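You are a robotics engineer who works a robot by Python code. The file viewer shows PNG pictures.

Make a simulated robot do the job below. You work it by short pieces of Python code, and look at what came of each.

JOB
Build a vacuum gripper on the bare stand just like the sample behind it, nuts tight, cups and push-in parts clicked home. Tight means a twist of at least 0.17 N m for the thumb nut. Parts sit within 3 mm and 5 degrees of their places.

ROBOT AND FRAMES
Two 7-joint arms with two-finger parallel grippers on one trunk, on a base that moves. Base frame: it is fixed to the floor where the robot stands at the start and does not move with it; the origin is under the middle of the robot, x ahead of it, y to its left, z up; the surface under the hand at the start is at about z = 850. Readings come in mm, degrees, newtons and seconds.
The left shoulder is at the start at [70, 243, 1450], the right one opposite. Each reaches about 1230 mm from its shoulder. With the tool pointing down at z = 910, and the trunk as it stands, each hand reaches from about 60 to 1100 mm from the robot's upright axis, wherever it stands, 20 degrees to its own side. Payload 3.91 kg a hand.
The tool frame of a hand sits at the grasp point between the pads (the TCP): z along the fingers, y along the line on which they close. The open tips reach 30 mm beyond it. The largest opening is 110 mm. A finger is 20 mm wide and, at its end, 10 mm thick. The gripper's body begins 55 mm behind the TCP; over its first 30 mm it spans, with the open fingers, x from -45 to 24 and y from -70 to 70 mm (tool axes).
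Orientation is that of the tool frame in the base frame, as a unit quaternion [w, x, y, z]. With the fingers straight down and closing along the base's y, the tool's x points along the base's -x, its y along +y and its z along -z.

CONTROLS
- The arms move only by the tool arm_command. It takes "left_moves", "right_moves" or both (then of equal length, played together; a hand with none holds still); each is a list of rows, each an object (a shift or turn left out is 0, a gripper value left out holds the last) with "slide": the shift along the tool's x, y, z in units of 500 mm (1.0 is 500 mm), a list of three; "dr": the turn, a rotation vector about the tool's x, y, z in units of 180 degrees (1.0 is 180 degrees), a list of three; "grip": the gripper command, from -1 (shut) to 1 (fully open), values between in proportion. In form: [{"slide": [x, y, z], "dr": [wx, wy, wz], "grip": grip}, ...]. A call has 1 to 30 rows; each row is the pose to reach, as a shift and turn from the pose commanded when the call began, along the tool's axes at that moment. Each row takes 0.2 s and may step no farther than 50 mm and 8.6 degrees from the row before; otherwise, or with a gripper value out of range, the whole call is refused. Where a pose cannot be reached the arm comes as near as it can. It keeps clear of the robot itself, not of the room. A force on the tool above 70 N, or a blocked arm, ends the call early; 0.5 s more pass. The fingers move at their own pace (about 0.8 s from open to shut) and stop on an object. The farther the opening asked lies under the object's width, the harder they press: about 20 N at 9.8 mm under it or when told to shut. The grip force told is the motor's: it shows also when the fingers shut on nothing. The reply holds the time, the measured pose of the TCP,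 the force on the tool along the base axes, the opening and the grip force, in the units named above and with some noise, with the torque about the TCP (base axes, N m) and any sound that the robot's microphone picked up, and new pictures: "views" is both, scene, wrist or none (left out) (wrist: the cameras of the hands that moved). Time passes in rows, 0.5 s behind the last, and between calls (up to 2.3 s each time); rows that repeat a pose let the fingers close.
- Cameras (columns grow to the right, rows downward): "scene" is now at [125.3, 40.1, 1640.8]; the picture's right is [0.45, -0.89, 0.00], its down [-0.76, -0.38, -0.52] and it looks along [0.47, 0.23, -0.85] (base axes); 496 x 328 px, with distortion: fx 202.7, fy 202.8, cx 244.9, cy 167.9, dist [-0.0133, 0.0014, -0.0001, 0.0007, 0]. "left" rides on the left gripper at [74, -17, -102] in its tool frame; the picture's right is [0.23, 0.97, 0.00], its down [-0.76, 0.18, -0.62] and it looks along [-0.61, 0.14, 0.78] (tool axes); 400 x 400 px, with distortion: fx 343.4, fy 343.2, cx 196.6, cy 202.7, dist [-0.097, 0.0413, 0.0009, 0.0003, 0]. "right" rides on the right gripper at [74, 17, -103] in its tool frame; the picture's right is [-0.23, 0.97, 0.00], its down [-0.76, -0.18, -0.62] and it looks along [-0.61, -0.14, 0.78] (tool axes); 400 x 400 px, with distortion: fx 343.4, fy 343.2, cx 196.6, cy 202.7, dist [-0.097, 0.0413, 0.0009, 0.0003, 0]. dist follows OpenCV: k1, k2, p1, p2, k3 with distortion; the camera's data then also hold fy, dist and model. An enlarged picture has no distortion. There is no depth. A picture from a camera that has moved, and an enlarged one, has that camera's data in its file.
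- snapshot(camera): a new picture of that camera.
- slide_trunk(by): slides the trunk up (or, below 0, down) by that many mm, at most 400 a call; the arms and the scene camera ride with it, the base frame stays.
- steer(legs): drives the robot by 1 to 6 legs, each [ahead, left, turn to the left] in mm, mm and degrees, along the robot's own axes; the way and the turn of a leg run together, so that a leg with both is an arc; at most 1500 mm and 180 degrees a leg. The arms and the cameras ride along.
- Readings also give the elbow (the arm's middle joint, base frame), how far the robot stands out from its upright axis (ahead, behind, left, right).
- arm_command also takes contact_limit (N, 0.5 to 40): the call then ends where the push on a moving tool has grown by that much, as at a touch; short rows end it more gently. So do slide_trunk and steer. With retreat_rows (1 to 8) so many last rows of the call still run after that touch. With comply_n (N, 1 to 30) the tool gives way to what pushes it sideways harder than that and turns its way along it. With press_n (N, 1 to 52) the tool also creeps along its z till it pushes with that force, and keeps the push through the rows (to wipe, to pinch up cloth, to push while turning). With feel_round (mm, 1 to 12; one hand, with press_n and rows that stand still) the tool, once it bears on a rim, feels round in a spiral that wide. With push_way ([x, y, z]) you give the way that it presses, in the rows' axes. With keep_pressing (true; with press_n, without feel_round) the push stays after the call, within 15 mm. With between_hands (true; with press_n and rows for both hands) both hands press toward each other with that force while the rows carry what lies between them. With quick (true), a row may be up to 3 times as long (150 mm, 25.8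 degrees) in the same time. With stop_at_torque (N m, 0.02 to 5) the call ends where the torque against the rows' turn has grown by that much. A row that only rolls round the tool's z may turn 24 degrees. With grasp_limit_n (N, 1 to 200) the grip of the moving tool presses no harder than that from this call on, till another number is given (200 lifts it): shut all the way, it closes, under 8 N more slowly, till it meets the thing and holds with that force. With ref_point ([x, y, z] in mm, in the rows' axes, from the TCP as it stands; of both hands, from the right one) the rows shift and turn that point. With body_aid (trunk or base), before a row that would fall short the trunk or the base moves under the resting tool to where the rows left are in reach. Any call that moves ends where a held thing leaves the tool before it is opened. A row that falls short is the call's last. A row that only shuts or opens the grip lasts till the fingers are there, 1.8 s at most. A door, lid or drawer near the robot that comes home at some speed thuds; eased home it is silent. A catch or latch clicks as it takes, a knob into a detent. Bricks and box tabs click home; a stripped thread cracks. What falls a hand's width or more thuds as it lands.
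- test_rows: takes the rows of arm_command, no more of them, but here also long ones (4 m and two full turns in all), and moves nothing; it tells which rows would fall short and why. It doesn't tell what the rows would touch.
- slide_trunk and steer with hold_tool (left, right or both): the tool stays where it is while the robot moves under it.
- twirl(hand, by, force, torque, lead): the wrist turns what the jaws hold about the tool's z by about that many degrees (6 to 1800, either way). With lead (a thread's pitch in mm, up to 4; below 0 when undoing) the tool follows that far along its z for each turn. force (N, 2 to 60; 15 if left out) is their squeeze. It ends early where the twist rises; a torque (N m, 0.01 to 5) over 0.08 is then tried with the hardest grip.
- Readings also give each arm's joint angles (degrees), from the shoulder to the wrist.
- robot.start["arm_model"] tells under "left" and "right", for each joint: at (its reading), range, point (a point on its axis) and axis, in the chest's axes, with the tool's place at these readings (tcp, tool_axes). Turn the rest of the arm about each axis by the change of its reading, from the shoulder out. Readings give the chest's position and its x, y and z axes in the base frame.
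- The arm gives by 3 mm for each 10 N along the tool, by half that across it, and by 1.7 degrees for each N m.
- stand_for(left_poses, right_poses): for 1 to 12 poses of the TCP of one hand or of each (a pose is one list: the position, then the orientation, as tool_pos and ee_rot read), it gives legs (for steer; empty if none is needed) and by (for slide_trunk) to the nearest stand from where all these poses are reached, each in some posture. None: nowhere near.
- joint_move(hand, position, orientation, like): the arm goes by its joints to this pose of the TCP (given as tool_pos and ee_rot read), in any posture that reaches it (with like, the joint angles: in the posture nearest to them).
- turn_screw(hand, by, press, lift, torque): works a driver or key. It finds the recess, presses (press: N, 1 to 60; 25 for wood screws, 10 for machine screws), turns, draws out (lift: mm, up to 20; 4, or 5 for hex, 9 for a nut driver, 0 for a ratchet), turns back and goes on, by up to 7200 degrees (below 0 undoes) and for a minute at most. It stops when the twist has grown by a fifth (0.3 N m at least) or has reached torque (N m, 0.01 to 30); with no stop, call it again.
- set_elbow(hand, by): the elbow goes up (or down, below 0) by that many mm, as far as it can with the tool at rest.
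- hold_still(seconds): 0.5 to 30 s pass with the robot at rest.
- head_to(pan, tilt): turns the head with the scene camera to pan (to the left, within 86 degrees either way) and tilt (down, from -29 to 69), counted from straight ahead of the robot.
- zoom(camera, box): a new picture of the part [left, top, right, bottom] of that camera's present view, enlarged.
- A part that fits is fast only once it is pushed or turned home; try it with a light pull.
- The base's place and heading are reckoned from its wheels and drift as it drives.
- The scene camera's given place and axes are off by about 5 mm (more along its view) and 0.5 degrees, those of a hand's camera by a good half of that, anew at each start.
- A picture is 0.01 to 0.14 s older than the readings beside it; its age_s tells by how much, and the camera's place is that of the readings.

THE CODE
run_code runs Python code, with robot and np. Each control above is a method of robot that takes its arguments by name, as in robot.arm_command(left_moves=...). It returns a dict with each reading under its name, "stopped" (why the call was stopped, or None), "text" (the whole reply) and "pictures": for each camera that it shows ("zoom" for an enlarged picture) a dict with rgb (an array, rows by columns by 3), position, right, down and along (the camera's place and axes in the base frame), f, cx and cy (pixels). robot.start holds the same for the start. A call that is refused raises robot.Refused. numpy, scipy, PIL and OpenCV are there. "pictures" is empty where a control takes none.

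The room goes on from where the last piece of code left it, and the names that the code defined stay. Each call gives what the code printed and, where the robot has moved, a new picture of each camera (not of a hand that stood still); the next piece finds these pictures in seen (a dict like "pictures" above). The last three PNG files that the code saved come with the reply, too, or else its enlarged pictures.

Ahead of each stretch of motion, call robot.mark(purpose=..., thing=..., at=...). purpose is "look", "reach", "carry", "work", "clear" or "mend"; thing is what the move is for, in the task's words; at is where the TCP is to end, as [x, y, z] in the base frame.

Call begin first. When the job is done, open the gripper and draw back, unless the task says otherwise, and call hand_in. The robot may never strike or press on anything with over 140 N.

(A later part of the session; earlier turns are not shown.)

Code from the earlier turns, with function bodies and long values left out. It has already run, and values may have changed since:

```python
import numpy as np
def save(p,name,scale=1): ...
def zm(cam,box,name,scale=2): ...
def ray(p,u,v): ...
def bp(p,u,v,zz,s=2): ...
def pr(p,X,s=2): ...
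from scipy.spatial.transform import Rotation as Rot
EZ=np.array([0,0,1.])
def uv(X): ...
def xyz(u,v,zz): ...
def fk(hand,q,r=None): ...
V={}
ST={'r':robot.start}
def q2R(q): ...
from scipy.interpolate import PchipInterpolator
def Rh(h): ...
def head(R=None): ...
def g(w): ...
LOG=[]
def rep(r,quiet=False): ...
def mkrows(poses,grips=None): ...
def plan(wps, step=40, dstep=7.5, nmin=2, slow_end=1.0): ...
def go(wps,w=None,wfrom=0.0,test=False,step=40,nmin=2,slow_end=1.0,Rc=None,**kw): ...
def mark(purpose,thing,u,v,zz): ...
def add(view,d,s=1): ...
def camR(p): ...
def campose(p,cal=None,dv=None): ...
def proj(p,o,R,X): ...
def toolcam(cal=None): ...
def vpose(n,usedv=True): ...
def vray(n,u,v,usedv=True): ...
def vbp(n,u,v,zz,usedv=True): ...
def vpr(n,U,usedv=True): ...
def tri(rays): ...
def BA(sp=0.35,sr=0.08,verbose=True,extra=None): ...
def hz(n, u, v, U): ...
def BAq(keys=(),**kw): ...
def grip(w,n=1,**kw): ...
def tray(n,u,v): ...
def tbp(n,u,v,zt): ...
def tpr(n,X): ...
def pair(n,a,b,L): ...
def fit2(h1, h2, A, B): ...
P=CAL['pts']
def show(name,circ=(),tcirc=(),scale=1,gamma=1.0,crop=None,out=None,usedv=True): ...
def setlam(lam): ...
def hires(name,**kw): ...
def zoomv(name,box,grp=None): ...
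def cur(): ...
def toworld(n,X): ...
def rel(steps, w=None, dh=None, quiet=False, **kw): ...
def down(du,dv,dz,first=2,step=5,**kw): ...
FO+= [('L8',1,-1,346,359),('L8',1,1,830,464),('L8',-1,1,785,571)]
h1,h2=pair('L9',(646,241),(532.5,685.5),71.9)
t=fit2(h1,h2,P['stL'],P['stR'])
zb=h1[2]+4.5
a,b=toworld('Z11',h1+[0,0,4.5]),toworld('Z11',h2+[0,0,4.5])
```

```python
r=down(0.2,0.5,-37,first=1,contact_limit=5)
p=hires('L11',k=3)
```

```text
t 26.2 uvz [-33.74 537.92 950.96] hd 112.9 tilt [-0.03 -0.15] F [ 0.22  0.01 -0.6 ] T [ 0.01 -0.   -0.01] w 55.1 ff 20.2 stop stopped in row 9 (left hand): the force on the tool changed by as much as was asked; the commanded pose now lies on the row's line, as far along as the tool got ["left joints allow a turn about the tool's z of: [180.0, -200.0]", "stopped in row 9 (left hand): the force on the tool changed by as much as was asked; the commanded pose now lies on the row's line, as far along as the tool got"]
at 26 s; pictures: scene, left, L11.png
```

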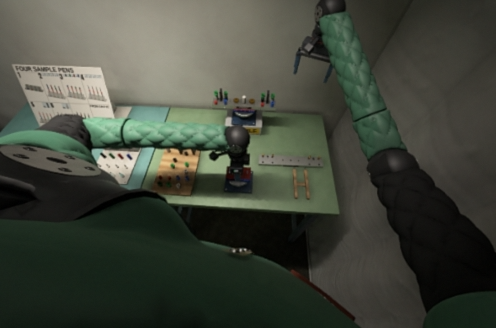

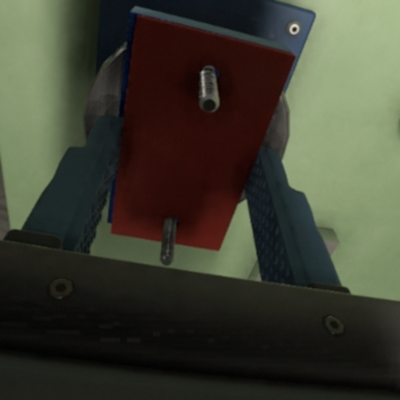

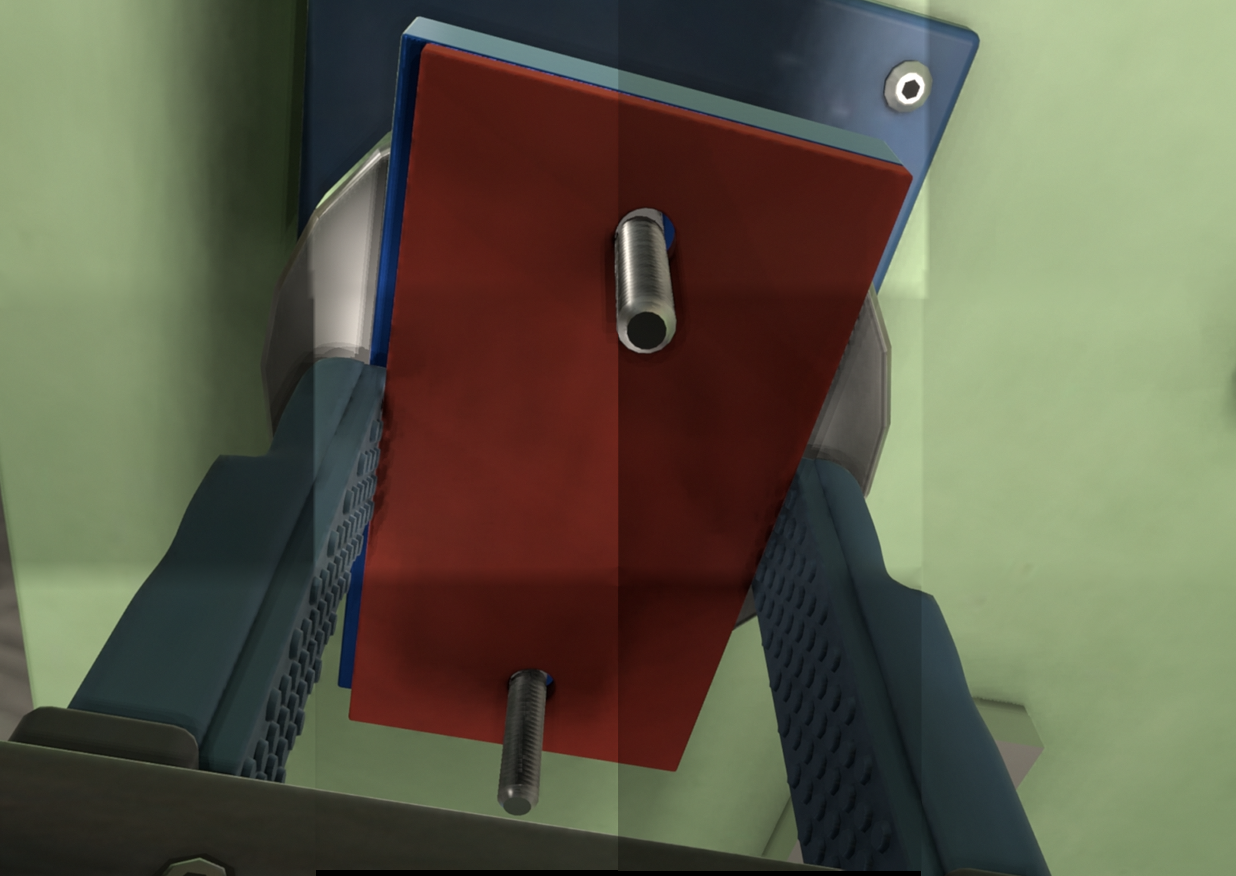

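```python
add('L11',dict(scBL=(910.5,89),stL=(646.5,330),stR=(517,806)))
BAq(('L11','stL','stR'),sp=0.5,sr=0.05)
u0,v0,z0=uv(cur()[0])
mark('clear','red plate',u0,v0,z0)
r=grip(66)
p=zm('scene',[250,140,332,180],'bar2');p['cam']='scene';V['s_bar2']=p
p=zm('scene',[130,80,350,226],'table2')
```

```text
L1 rms px 0.66 [('barFL', array([-1.4,  2.4]))]
L11 rms px 0.39 []
cost 26.290762566899115 left [ 0.13  3.67  2.87 -0.08  0.03 -0.15] [0.63 0.36 1.31 0.1  0.1  0.09] 
scene [ 0.17  1.13 -4.01 -0.16  0.29 -0.25] fing [ 9.72  0.89 29.77]
L11 [ 0.26 -0.17  0.37  0.   -0.02  0.  ]
stL [-68.7  537.57 952.78] [0.51 0.53 1.58]
stR [  3.13 537.37 952.94] [0.52 0.62 1.48]
t 26.8 uvz [-32.25 536.9  951.59] hd 113.0 tilt [ 0.09 -0.12] F [ 0.4 -0.6  0.1] T [-0.02  0.03  0.  ] w 66.0 ff 0.1 stop None ["left joints allow a turn about the tool's z of: [180.0, -200.0]"]
at 27 s; pictures: scene, left, bar2.png, table2.png
```

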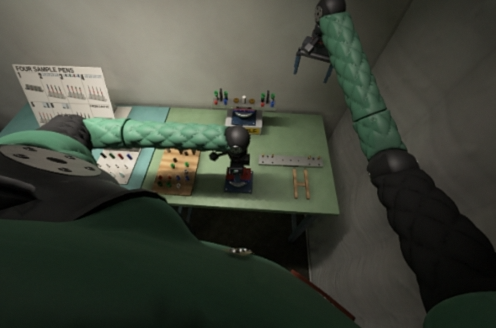

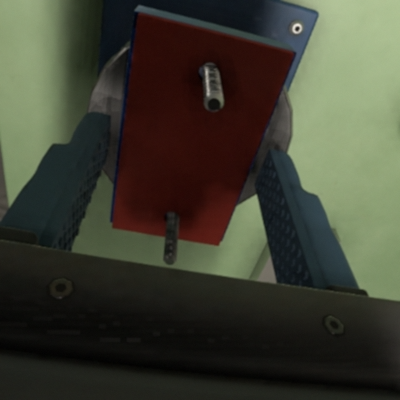

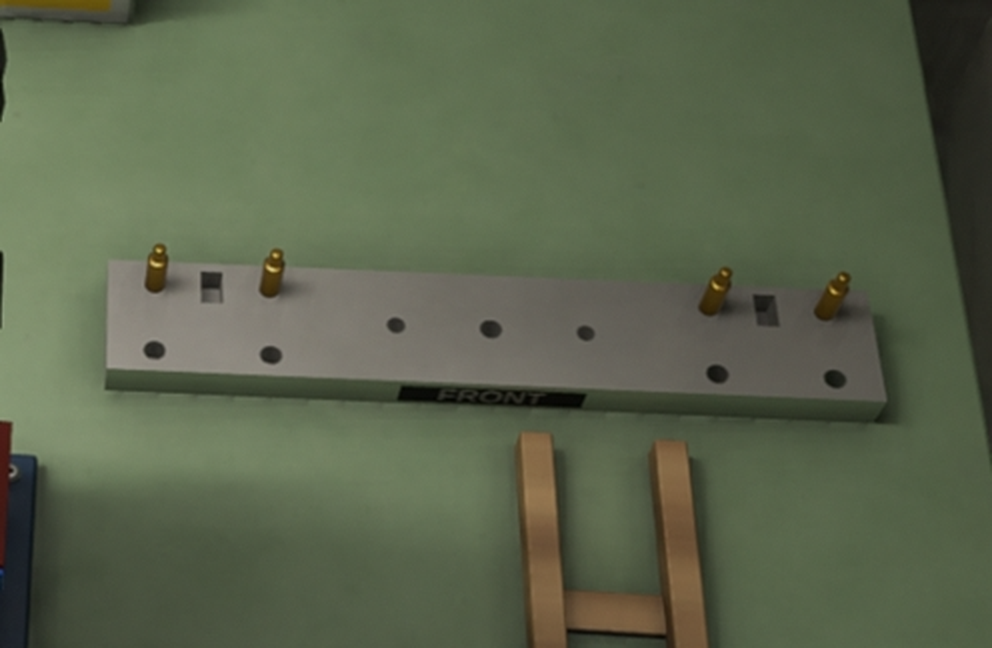

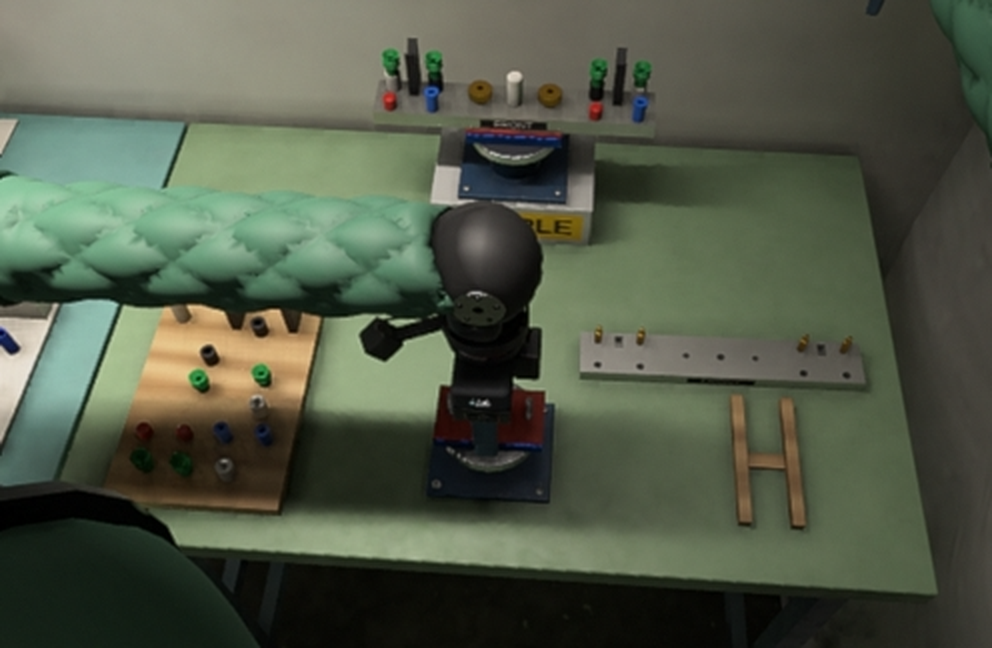

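```python
def sb(n,u,v,zz): return vbp(n,(u+.5)/2-.5,(v+.5)/2-.5,zz)
for n,q in dict(F1=(154,350),F2=(271,354),S1=(396,325),C=(491,329),S2=(586,333),F3=(717,374),F4=(835,379),sl1=(211,287),sl2=(766,310),FL=(106,369),BL=(109,261),FR=(886,401)).items(): print(n,sb('s_bar2',*q,865))
print('rail',[sb('s_bar2',*q,860.5) for q in [(521,433),(551,434)]],sb('s_bar2',516,445,850))
print('L8',vbp('L8',1196.5,327.5,865),vbp('L8',1058.5,560.5,865),'rail edges',vbp('L8',0,111,860.5),vbp('L8',405,210,860.5),vbp('L8',395,300,860.5))
```

```text
F1 [ 69.14 636.04 865.  ]
F2 [113.38 637.25 865.  ]
S1 [161.07 653.67 865.  ]
C [197.19 654.3  865.  ]
S2 [233.24 654.93 865.  ]
F3 [281.28 639.7  865.  ]
F4 [325.5  640.48 865.  ]
sl1 [ 90.5 666.4 865. ]
sl2 [302.97 670.24 865.  ]
FL [ 51.24 626.28 865.  ]
BL [ 50.97 675.9  865.  ]
FR [343.4  631.94 865.  ]
rail [array([206.99, 611.38, 860.5 ]), array([218.17, 611.7 , 860.5 ])] [207.37 612.41 850.  ]
L8 [197.15 653.6  865.  ] [233.23 654.17 865.  ] rail edges [206.64 509.14 860.5 ] [207.01 555.31 860.5 ] [218.37 555.28 860.5 ]
at 27 s; pictures: none, as the robot has not moved
```

```python
KF={'P':cur()[0].copy(),'R':cur()[1].copy(),'C':np.diag([1,1,1.5]+[np.radians(.2)**2]*3)}
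def skew(a): return np.array([[0,-a[2],a[1]],[a[2],0,-a[0]],[-a[1],a[0],0]])
def kf_update(sp=0.8,sr=0.17):
    Pm,Rm=cur();F=np.array(ST['r']['left_force'])
    y=np.r_[Pm-KF['P'],Rot.from_matrix(Rm@KF['R'].T).as_rotvec()]
    f=np.linalg.norm(F);sp=np.hypot(sp,0.3*max(0,f-1));sr=np.hypot(sr,1.7*max(0,np.linalg.norm(ST['r']['left_torque'])-0.04))
    K=KF['C']@np.linalg.inv(KF['C']+np.diag([sp**2]*3+[np.radians(sr)**2]*3));d=K@y
    KF['P']=KF['P']+d[:3];KF['R']=Rot.from_rotvec(d[3:]).as_matrix()@KF['R'];KF['C']=(np.eye(6)-K)@KF['C']
    return y
def kf_reset(sp=2,sr=0.5,keep=False):
    if not keep: KF['P'],KF['R']=cur()[0].copy(),cur()[1].copy();KF['C']=np.diag([.8**2]*3+[np.radians(.17)**2]*3)
def mkrows(poses,grips=None):
    P0,R0=KF['P'],KF['R'];rows=[]
    for i,(P_,R) in enumerate(poses):
        row={'slide':[float(a) for a in R0.T@(P_-P0)/500],'dr':[float(a) for a in Rot.from_matrix(R0.T@R).as_rotvec()/np.pi]}
        if grips is not None and grips[i] is not None: row['grip']=grips[i]
        rows.append(row)
    return rows
import re
def send(rows,quiet=False,**kw):
    r=robot.arm_command(left_moves=rows,**kw);ST['r']=r;LOG.append({k:v for k,v in r.items() if k!='pictures'});LOG[-1]['rows']=rows
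    sl=[np.zeros(3)]+[KF['R']@np.array(a.get('slide',[0,0,0]))*500 for a in rows]
    Q=np.zeros((6,6));k=len(rows);d=sl[-1]
    if r['stopped']:
        m=re.search(r'row (\d+)',str(r['stopped']));k=int(m.group(1)) if m else len(rows)
        e=sl[k]-sl[k-1]
        if np.linalg.norm(e)<1e-3: e=sl[k]
        e=e/max(np.linalg.norm(e),1e-9);d=sl[k]+e*((cur()[0]-KF['P']-sl[k])@e);Q[:3,:3]+=9*np.outer(e,e)
        if "row's line" not in str(r['stopped']): Q+=np.diag([25]*3+[1e-4]*3)
    if any(a in kw for a in('press_n','comply_n')): Q[2,2]+=400;d=d+EZ*(cur()[0]-KF['P']-d)[2]
    if any(a in kw for a in('feel_round','comply_n')): Q[:2,:2]+=25*np.eye(2)
    A=np.eye(6);A[:3,3:]=-skew(d);L=np.linalg.norm(d)
    KF['P']=KF['P']+d;KF['R']=KF['R']@Rot.from_rotvec(np.array(rows[k-1].get('dr',[0,0,0]))*np.pi).as_matrix()
    KF['C']=A@KF['C']@A.T+Q+np.diag([0.01+(0.0012*L)**2]*3+[np.radians(0.01+0.0001*L)**2]*3)
    y=kf_update()
    if not quiet: report(r,y)
    return r
def report(r,y=None):
    P_,R=cur()
    extra=[l for l in r['text'].split('\n') if not l.startswith(('left_','right_','time','trunk','robot x','stands','chest','head pan','left joints allow'))]
    print('t',r['time'],'uvz',uv(P_),'hd %.1f'%head(),'tilt',np.degrees(uv(R[:,2])[:2]),'| cmd',uv(KF['P']),'%.1f'%head(KF['R']),'| F',uv(r.get('left_mean force',r['left_force'])),'T',uv(r['left_torque']),'w',r['left_grip_width'],'ff',r['left_finger_force'],extra)
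def plan(wps,step=40,dstep=7.5,nmin=2,slow_end=1.0):
    W=np.array([list(uv(KF['P']))+[head(KF['R'])]]+[list(w) for w in wps],float)
    d=np.maximum(np.linalg.norm(np.diff(W[:,:3],axis=0),axis=1)/step,np.abs(np.diff(W[:,3]))/dstep)+1e-6
    s=np.r_[0,np.cumsum(d)];f=PchipInterpolator(s,W,axis=0)
    ss=np.linspace(0,s[-1],600);Q=f(ss)
    dd=np.maximum(np.linalg.norm(np.diff(Q[:,:3],axis=0),axis=1)/step,np.abs(np.diff(Q[:,3]))/dstep)+1e-9
    L=np.r_[0,np.cumsum(dd)]
    vmax=np.minimum(1,np.minimum(np.sqrt(0.03+0.9*L),np.sqrt(0.015+0.6*slow_end*(L[-1]-L))))
    T=np.r_[0,np.cumsum(dd/(0.5*(vmax[1:]+vmax[:-1])))]
    n=max(nmin,int(np.ceil(T[-1])))
    return f(np.interp(np.linspace(0,T[-1],n+1)[1:],T,ss))
def go(wps,w=None,wfrom=0.0,test=False,step=40,nmin=2,slow_end=0.7,Rc=None,**kw):
    Q=plan(wps,step=step,nmin=nmin,slow_end=slow_end)
    poses=[(xyz(*q[:3]),Rh(q[3]) if Rc is None else Rc@Rh(q[3])) for q in Q]
    gr=None if w is None else [g(w) if i>=wfrom*len(Q) else None for i in range(len(Q))]
    rows=mkrows(poses,gr)
    if test: print(Q);print(len(rows),robot.test_rows(left_moves=rows)['text']);return
    return send(rows,**kw)
def rel(steps,w=None,dh=None,**kw):
    P0,R0=KF['P'],KF['R'];poses=[]
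    for i,s in enumerate(steps):
        R=R0 if dh is None else Rot.from_rotvec([0,0,np.radians(dh if np.isscalar(dh) else dh[i])]).as_matrix()@R0
        poses.append((P0+xyz(*s),R))
    gr=None if w is None else [None if a is None else g(a) for a in (w if isinstance(w,list) else [w]*len(steps))]
    return send(mkrows(poses,gr),**kw)
def grip(w,n=1,**kw): return send([{'grip':g(w)}]*n,**kw)
def here(): return tuple(uv(KF['P']))+(head(KF['R']),)
u0,v0,z0,h0=here()
mark('reach','bar',194.5,654,884)
r=go([(u0,v0,z0+25,113),(40,545,990,113),(180,648,945,114),(194.5,654,908,114)],w=60,wfrom=0.5)
p=hires('L12',k=3)
```

```text
t 29.5 uvz [194.66 653.26 907.21] hd 113.6 tilt [-0.21 -0.03] | cmd [194.72 653.23 907.27] 113.8 | F [-0.04 -0.85  0.6 ] T [-0.02 -0.   -0.03] w 60.1 ff 0.1 []
at 29 s; pictures: scene, left, L12.png
```

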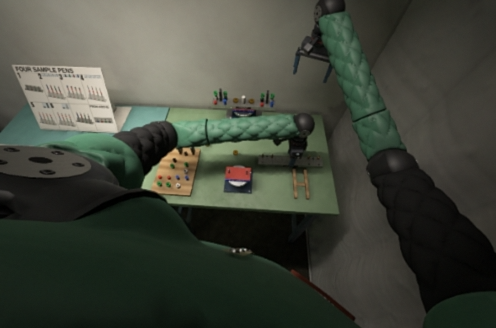

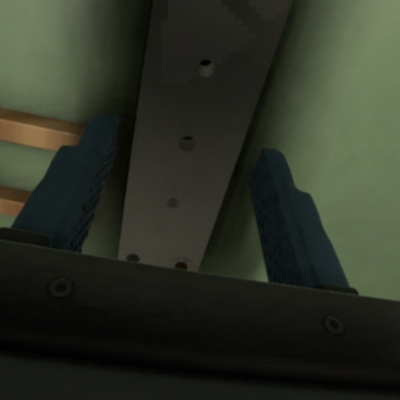

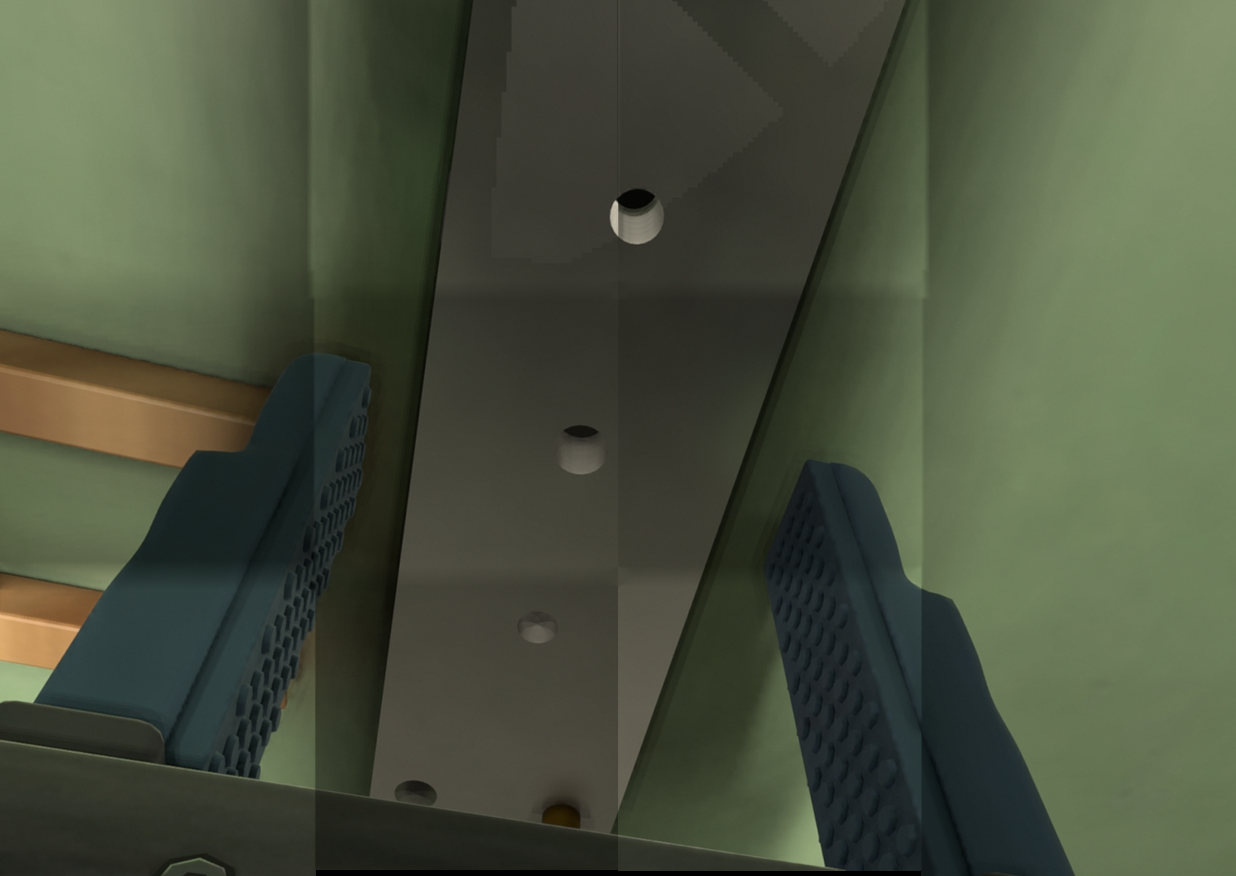

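```python
A,Cc,B=[vbp('L12',*q,865) for q in [(637,216.3),(581,449.5),(537.5,627)]];print(A,Cc,B,pair('L12',(637,216.3),(537.5,627),72))
hb=113+np.degrees(np.arctan2(B[1]-A[1],B[0]-A[0]));print(hb)
if abs(Cc[1]-654)<1.5 and abs(Cc[0]-197)<2:
    r=go([(Cc[0]-2,Cc[1],900,hb),(Cc[0]-2,Cc[1],884,hb)],step=20)
    r=grip(0)
    p=hires('L13',k=3)
```

```text
[161.57 653.05 865.  ] [197.47 653.64 865.  ] [233.47 654.09 865.  ] (array([33.  ,  0.15, 42.09]), array([-39.  ,   0.43,  42.09]))
113.82939437043596
t 30.8 uvz [195.   655.17 884.26] hd 113.9 tilt [-0.23  0.03] | cmd [195.24 654.27 884.07] 113.9 | F [ 1.41 -0.27 -0.6 ] T [-0.01  0.    0.01] w 60.1 ff 0.0 []
t 31.7 uvz [194.25 655.19 885.67] hd 114.2 tilt [-0.04 -0.  ] | cmd [195.01 654.51 884.45] 113.9 | F [ 0.36 -0.18  0.87] T [ 0.1   0.09 -0.01] w 49.9 ff 19.8 []
at 32 s; pictures: scene, left, L13.png
```

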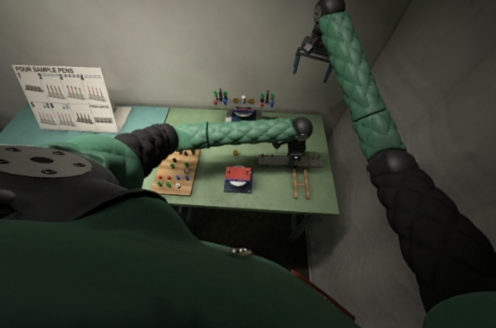

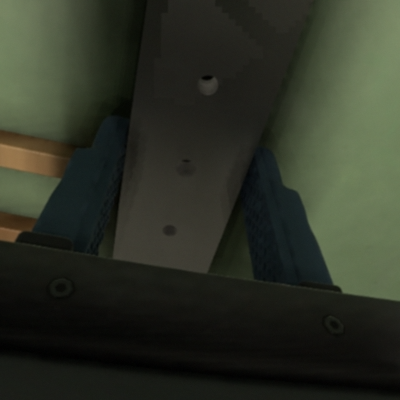

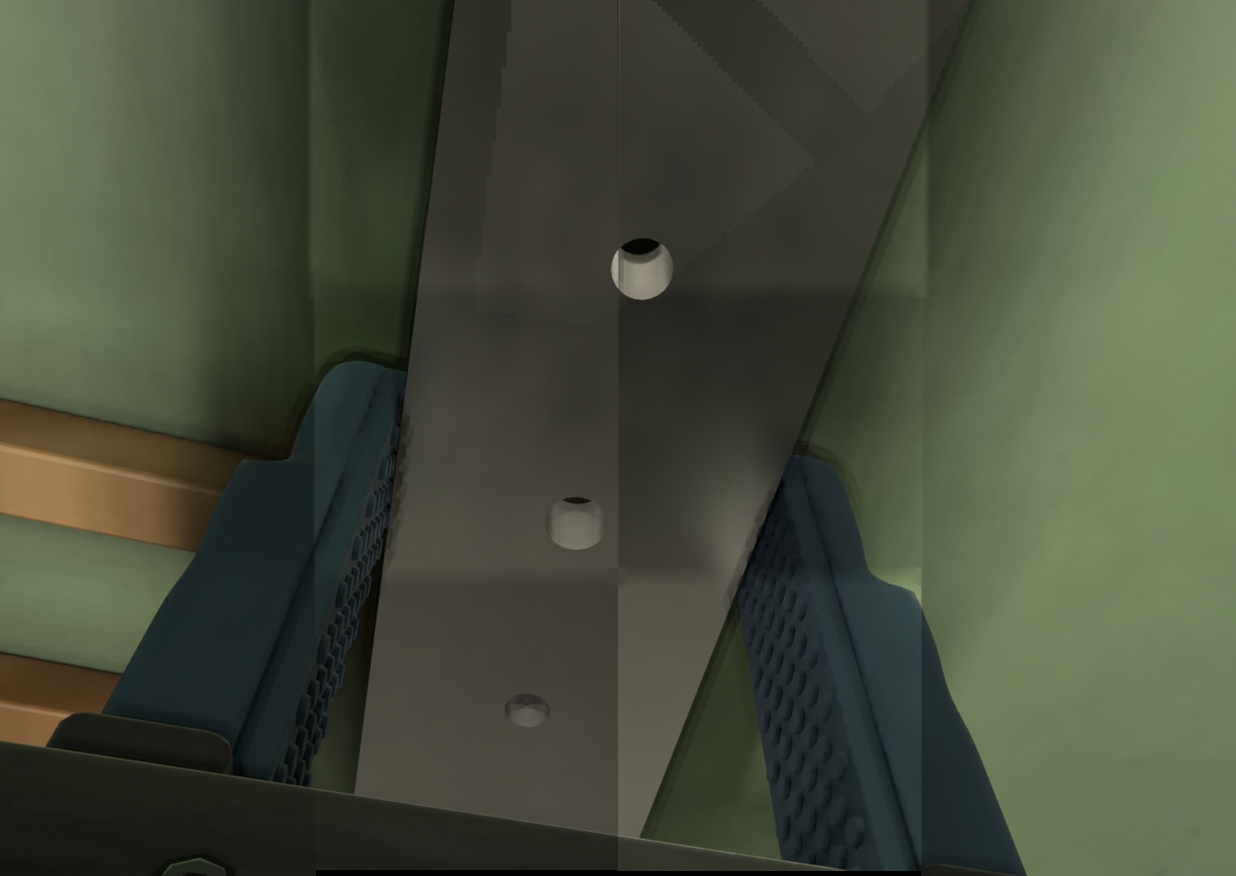

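```python
h1,h2=pair('L13',(642.5,268.7),(527.3,710.5),71.9);print(h1,h2,tbp('L13',576,523.5,h1[2]))
t=fit2(h1,h2,P['stL'],P['stR']);print(t)
zb=h1[2]+16
mark('carry','bar',t[0],t[1],960)
r=go([(190,652,925,114),(110,628,1003,113.5),(t[0]+6,t[1]+5,1006,t[2]),(t[0],t[1],952.8+zb+7,t[2])],step=35,slow_end=0.6)
p=hires('L14',k=3)
```

```text
[33.99 -0.01 19.46] [-37.91  -0.24  19.46] [-1.92 -0.13 19.46]
[-34.75 537.6  113.02]
t 34.8 uvz [-35.02 536.57 995.28] hd 113.2 tilt [0.04 0.01] | cmd [-34.73 537.36 995.23] 113.1 | F [-0.85  0.04 -5.6 ] T [ 0.04  0.06 -0.02] w 49.9 ff 19.8 []
at 35 s; pictures: scene, left, L14.png
```

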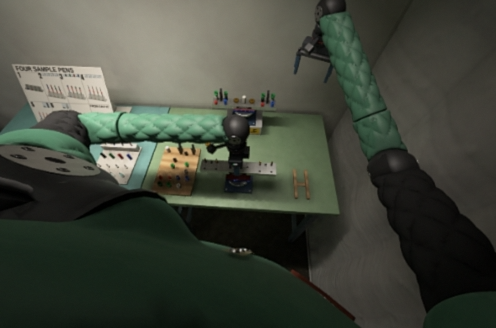

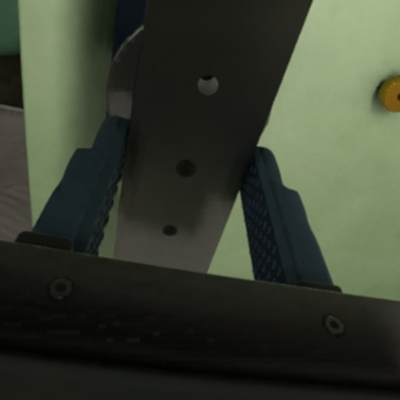

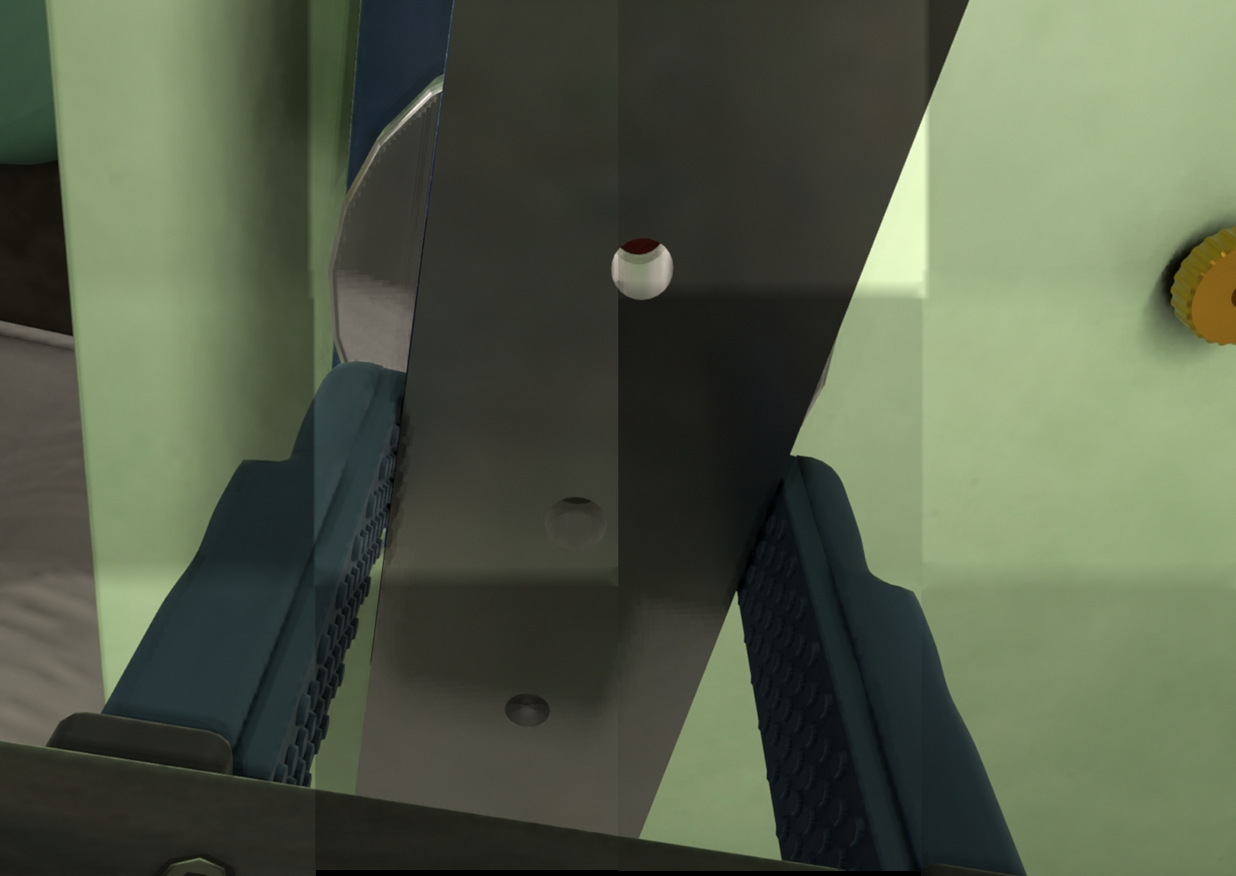

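```python
r=down(0.2,0.7,-39,first=2,contact_limit=7,dh=-0.1)
p=hires('L15',k=3)
```

```text
t 37.3 uvz [-35.4  538.07 961.05] hd 113.3 tilt [ 0.09 -0.04] | cmd [-34.59 537.94 961.04] 113.0 | F [-0.06 -1.17 -4.8 ] T [ 0.03 -0.   -0.04] w 49.9 ff 19.9 ["stopped in row 9 (left hand): the force on the tool changed by as much as was asked; the commanded pose now lies on the row's line, as far along as the tool got"]
at 37 s; pictures: scene, left, L15.png
```

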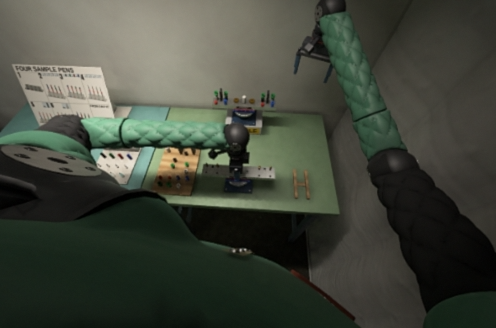

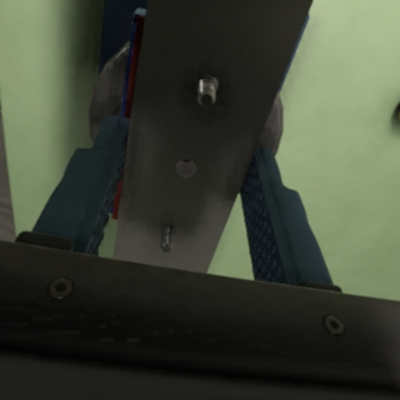

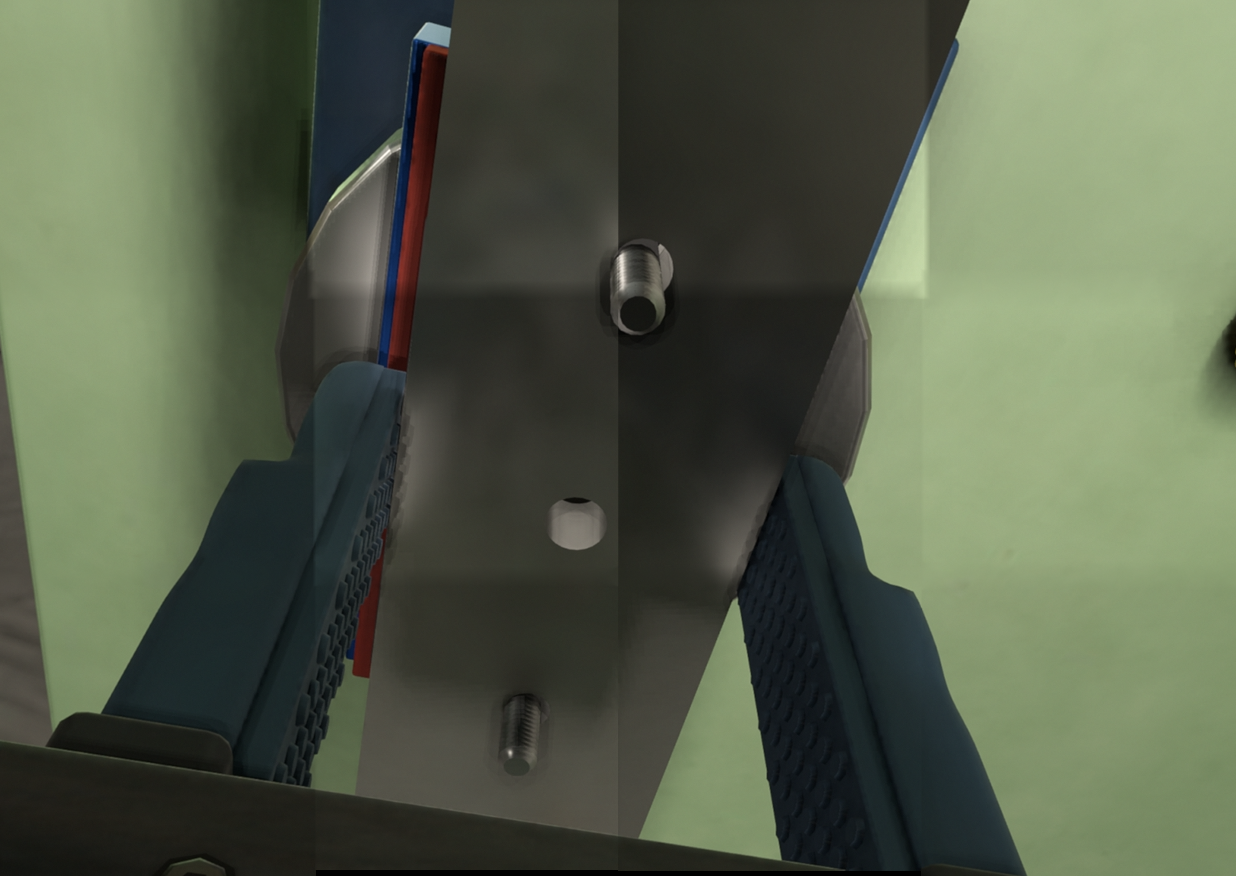

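```python
add('L15',dict(stL=(638,313.5),stR=(516.5,766.5)))
BAq(('L15','stL','stR','n1','n2'),sp=0.5,sr=0.05)
u0,v0,z0,h0=here()
mark('clear','bar',u0,v0,z0)
r=grip(60)
n2=P['n2']
mark('reach','thumb nut',n2[0],n2[1],883)
r=go([(u0,v0,z0+22,113),(-42,590,992,113),(n2[0],n2[1]-6,945,113),(n2[0],n2[1],906,113)],w=40,wfrom=0.45)
p=hires('L16',k=3)
```

```text
L1 rms px 0.66 [('barFL', array([-1.4,  2.4]))]
L15 rms px 0.21 []
cost 26.669721333125715 left [ 0.19  3.67  2.78 -0.08  0.03 -0.15] [0.62 0.36 1.3  0.1  0.1  0.09] 
scene [ 0.13  1.02 -4.01 -0.16  0.29 -0.25] fing [ 9.72  0.92 29.78]
L15 [ 0.08  0.28 -0.11  0.    0.   -0.01]
stL [-68.72 537.5  952.95] [0.5  0.53 1.57]
stR [  3.1  537.35 953.09] [0.5  0.62 1.45]
n1 [-198.82  726.27  864.47] [1.04 0.62 1.97]
n2 [-58.41 684.79 865.46] [0.81 0.59 1.73]
t 38.0 uvz [-34.81 538.23 961.56] hd 113.3 tilt [ 0.12 -0.09] | cmd [-34.63 537.98 961.42] 113.1 | F [-0.5   0.38 -0.99] T [0.02 0.02 0.  ] w 59.9 ff 0.1 []
t 40.2 uvz [-57.53 684.74 905.68] hd 113.1 tilt [0.19 0.03] | cmd [-58.17 684.76 905.85] 113.0 | F [-0.24  0.21 -0.2 ] T [-0.01  0.03 -0.02] w 39.6 ff 0.1 []
at 40 s; pictures: scene, left, L16.png
```

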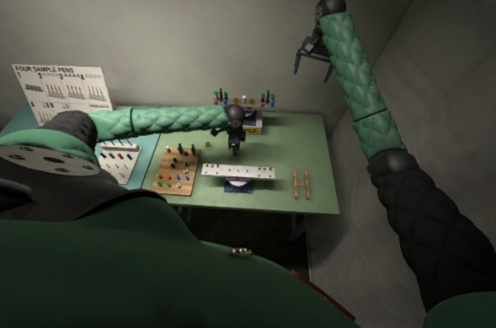

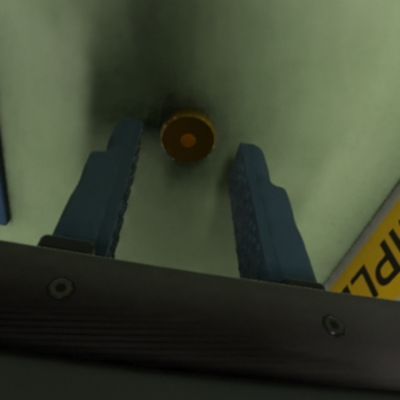

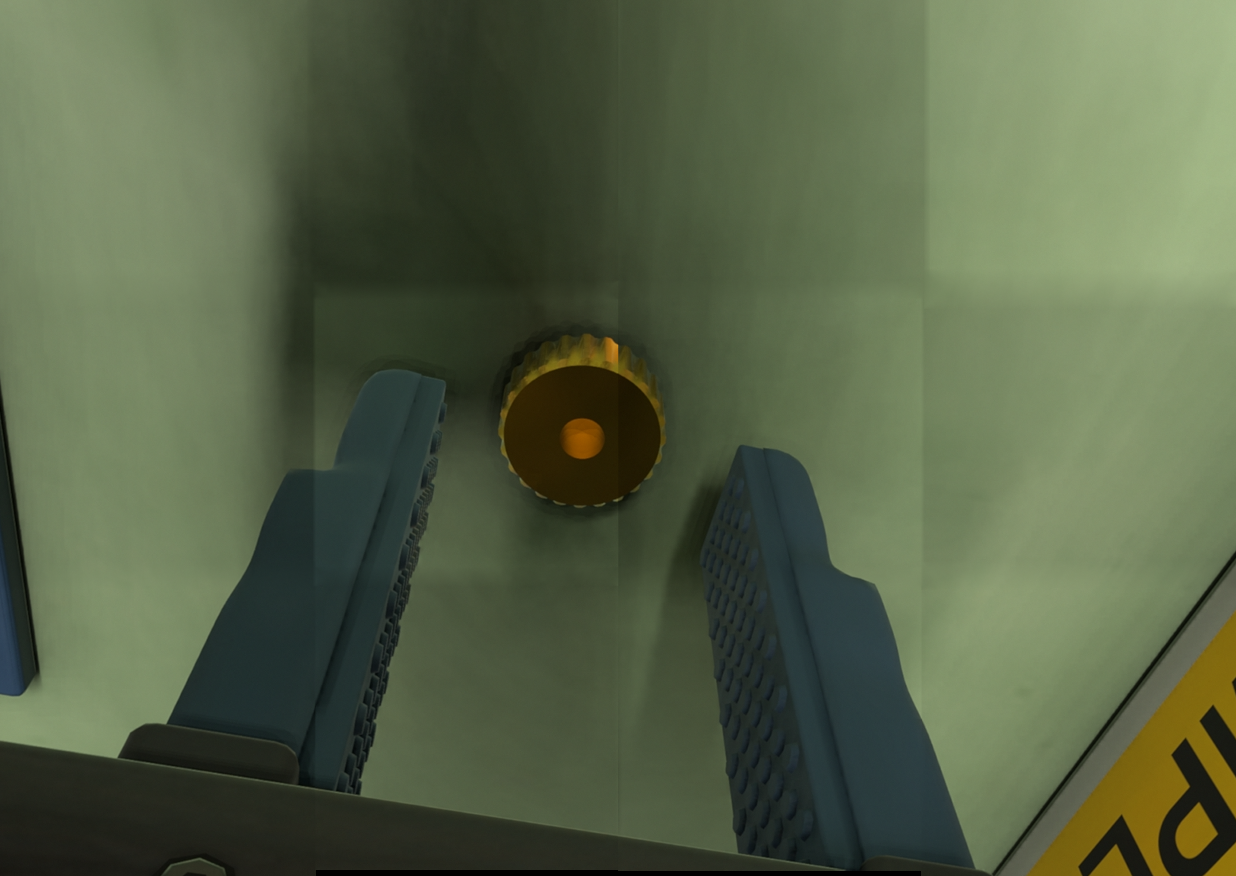

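```python
print(vbp('L16',582.5,438.7,865.4),ST['diff'])
add('L16',dict(n2=(582.5,438.7)))
FO+=[('L16',1,-1,446,380),('L16',1,1,740,445),('L16',-1,1,701,556)]
BAq(('L16','n2'),sp=0.5,sr=0.05)
n2=P['n2'];print('dia',np.linalg.norm(vbp('L16',499,438,864)-vbp('L16',666,438,864)))
r=go([(n2[0],n2[1],884,113)],step=20)
p=hires('L17',k=4,region=(100,90,290,230))
print(vpr('L17',n2))
```

```text
[-57.32 684.77 865.4 ] [-0.35  1.18 -0.15]
L1 rms px 0.66 [('barFL', array([-1.4,  2.3]))]
L16 rms px 0.20 []
cost 27.874359277962203 left [ 0.44  3.65  2.63 -0.09 -0.02 -0.12] [0.52 0.32 1.19 0.1  0.09 0.08] 
scene [-0.46  1.25 -4.02 -0.14  0.32 -0.24] fing [ 9.77  1.01 29.78]
L16 [-0.25  0.36 -0.24  0.    0.    0.  ]
n2 [-58.38 684.56 866.21] [0.56 0.5  1.44]
dia 25.55769158694335
t 41.3 uvz [-57.97 684.46 883.63] hd 113.2 tilt [0.17 0.14] | cmd [-58.3  684.52 883.89] 113.0 | F [-1.22  0.19  0.3 ] T [0.02 0.   0.01] w 39.6 ff 0.0 []
[374.38 330.09]
at 41 s; pictures: scene, left, L17.png
```

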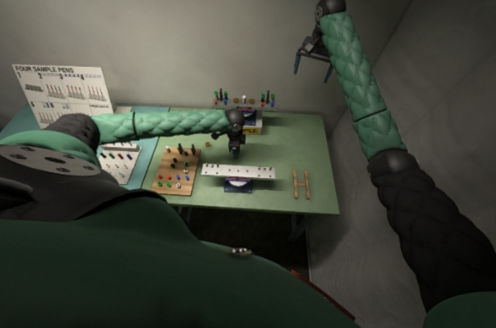

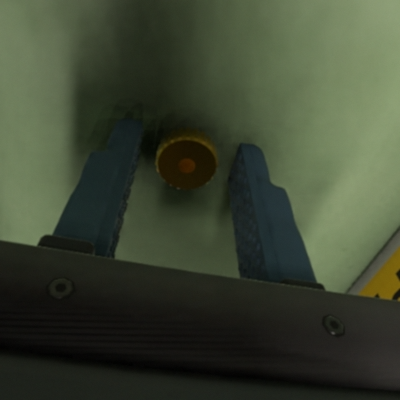

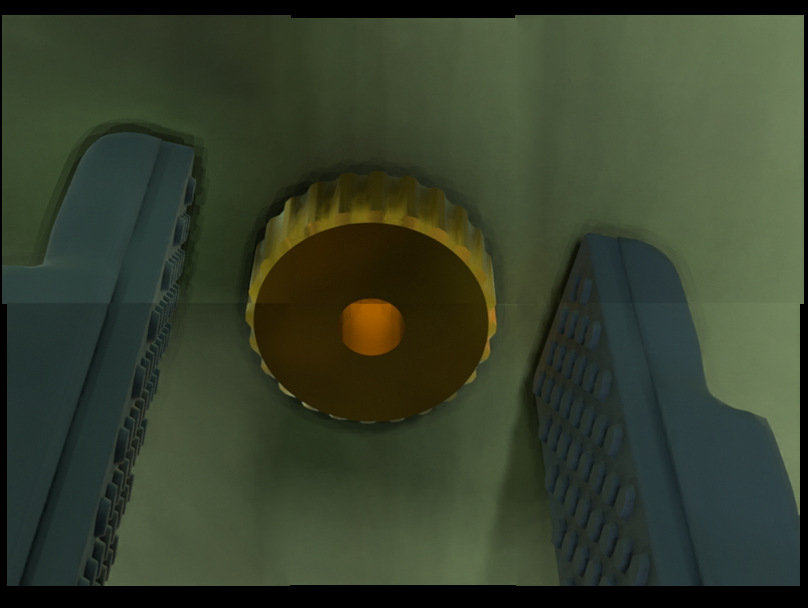

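```python
add('L17',dict(n2=(372,326.8)))
BAq(('L17','n2','stL'),sp=0.5,sr=0.05)
zt=vpose('L17')[0][2]-P['n2'][2]+toolcam()[0][2];print(zt,tbp('L17',372,326.8,zt))
r=grip(0)
s=P['stL']
mark('carry','thumb nut',s[0],s[1],987)
r=go([(-59,680,925,113),(-66,590,1000,113),(s[0],s[1]+3,1006,113),(s[0],s[1],996,113)])
p=hires('L18',k=4,region=(100,20,300,260))
```

```text
L1 rms px 0.66 [('barFL', array([-1.4,  2.3]))]
L17 rms px 0.13 []
cost 28.091437788016854 left [ 0.4   3.67  2.61 -0.08 -0.   -0.13] [0.51 0.32 1.19 0.1  0.09 0.08] 
scene [-0.26  1.03 -4.02 -0.15  0.31 -0.25] fing [ 9.77  1.01 29.79]
L17 [ 0.24 -0.06  0.12 -0.   -0.   -0.  ]
stL [-68.84 537.46 953.25] [0.43 0.47 1.43]
n2 [-58.45 684.47 866.18] [0.49 0.49 1.38]
17.310770961565467 [ 0.86 -0.26 17.31]
t 42.1 uvz [-58.65 684.38 883.53] hd 113.2 tilt [ 0.2  -0.02] | cmd [-58.37 684.48 883.8 ] 113.0 | F [-0.24 -0.44  0.33] T [-0.01  0.04  0.04] w 23.7 ff 19.8 []
t 44.3 uvz [-70.46 537.   995.83] hd 113.2 tilt [0.1  0.08] | cmd [-69.2  537.33 995.93] 113.0 | F [-0.88 -1.04 -0.2 ] T [-0.03 -0.04 -0.01] w 23.7 ff 19.7 []
at 44 s; pictures: scene, left, L18.png
```

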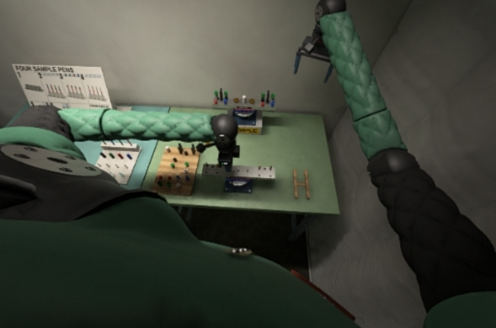

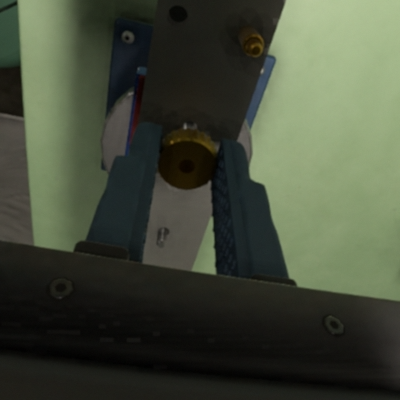

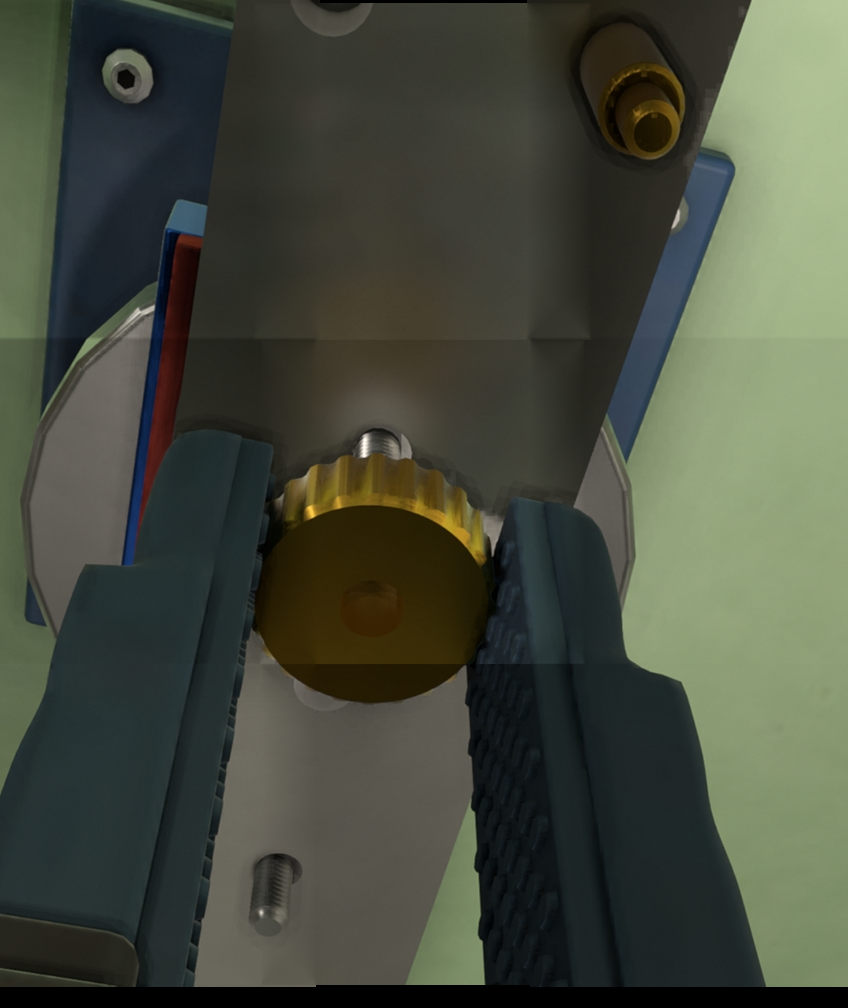

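```python
add('L18',dict(scFL=(126.5,78),stR=(269,925),M2=(653,131)))
BAq(('L18','stL','stR'),sp=0.5,sr=0.05)
nt=tbp('L18',371.5,608.5,17.3);print(nt,ST['diff'])
a=toworld('L18',nt+[0,0,16]);print(a,P['stL']-a)
show('L18',circ=[(P['stL']-[0,0,12],3),(P['stR']-[0,0,12],3),(P['stR'],2)],tcirc=[(nt,3.1),(nt,12)],gamma=0.6,out='o')
```

```text
L1 rms px 0.66 [('barFL', array([-1.3,  2.4]))]
L18 rms px 0.32 []
cost 29.07309502921059 left [ 0.44  3.64  2.6  -0.09 -0.01 -0.13] [0.51 0.32 1.19 0.09 0.09 0.08] 
scene [-0.53  1.09 -4.19 -0.15  0.32 -0.25] fing [ 9.77  1.02 29.8 ]
L18 [ 0.41 -0.24  0.33 -0.   -0.01 -0.  ]
stL [-68.94 537.42 953.31] [0.41 0.46 1.42]
stR [  2.89 537.27 953.34] [0.42 0.56 1.31]
[ 0.66 -0.27 17.3 ] [-0.97 -0.63  1.74]
[-70.67 537.06 962.85] [ 1.73  0.36 -9.54]
at 44 s; pictures: o.png
```

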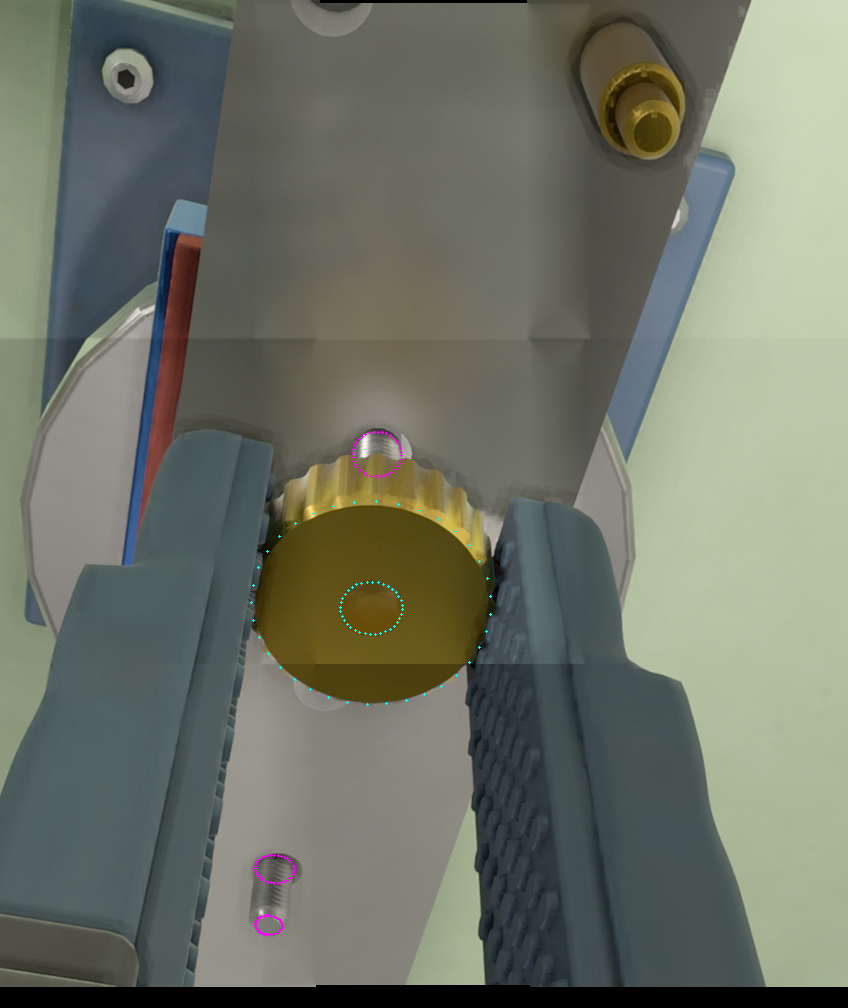

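```python
r=down(1.5,0.3,-18,first=3,step=3,contact_limit=4)
p=hires('L19',k=4,region=(100,20,300,260))
print(toworld('L19',nt+[0,0,16]))
```

```text
t 45.8 uvz [-67.76 538.29 987.03] hd 113.1 tilt [ 0.06 -0.04] | cmd [-67.71 537.76 987.03] 113.0 | F [-0.37  0.92 -0.1 ] T [-0.03  0.02  0.01] w 23.7 ff 20.2 ["stopped in row 5 (left hand): the force on the tool changed by as much as was asked; the commanded pose now lies on the row's line, as far along as the tool got"]
[-68.39 538.   953.73]
at 46 s; pictures: scene, left, L19.png
```

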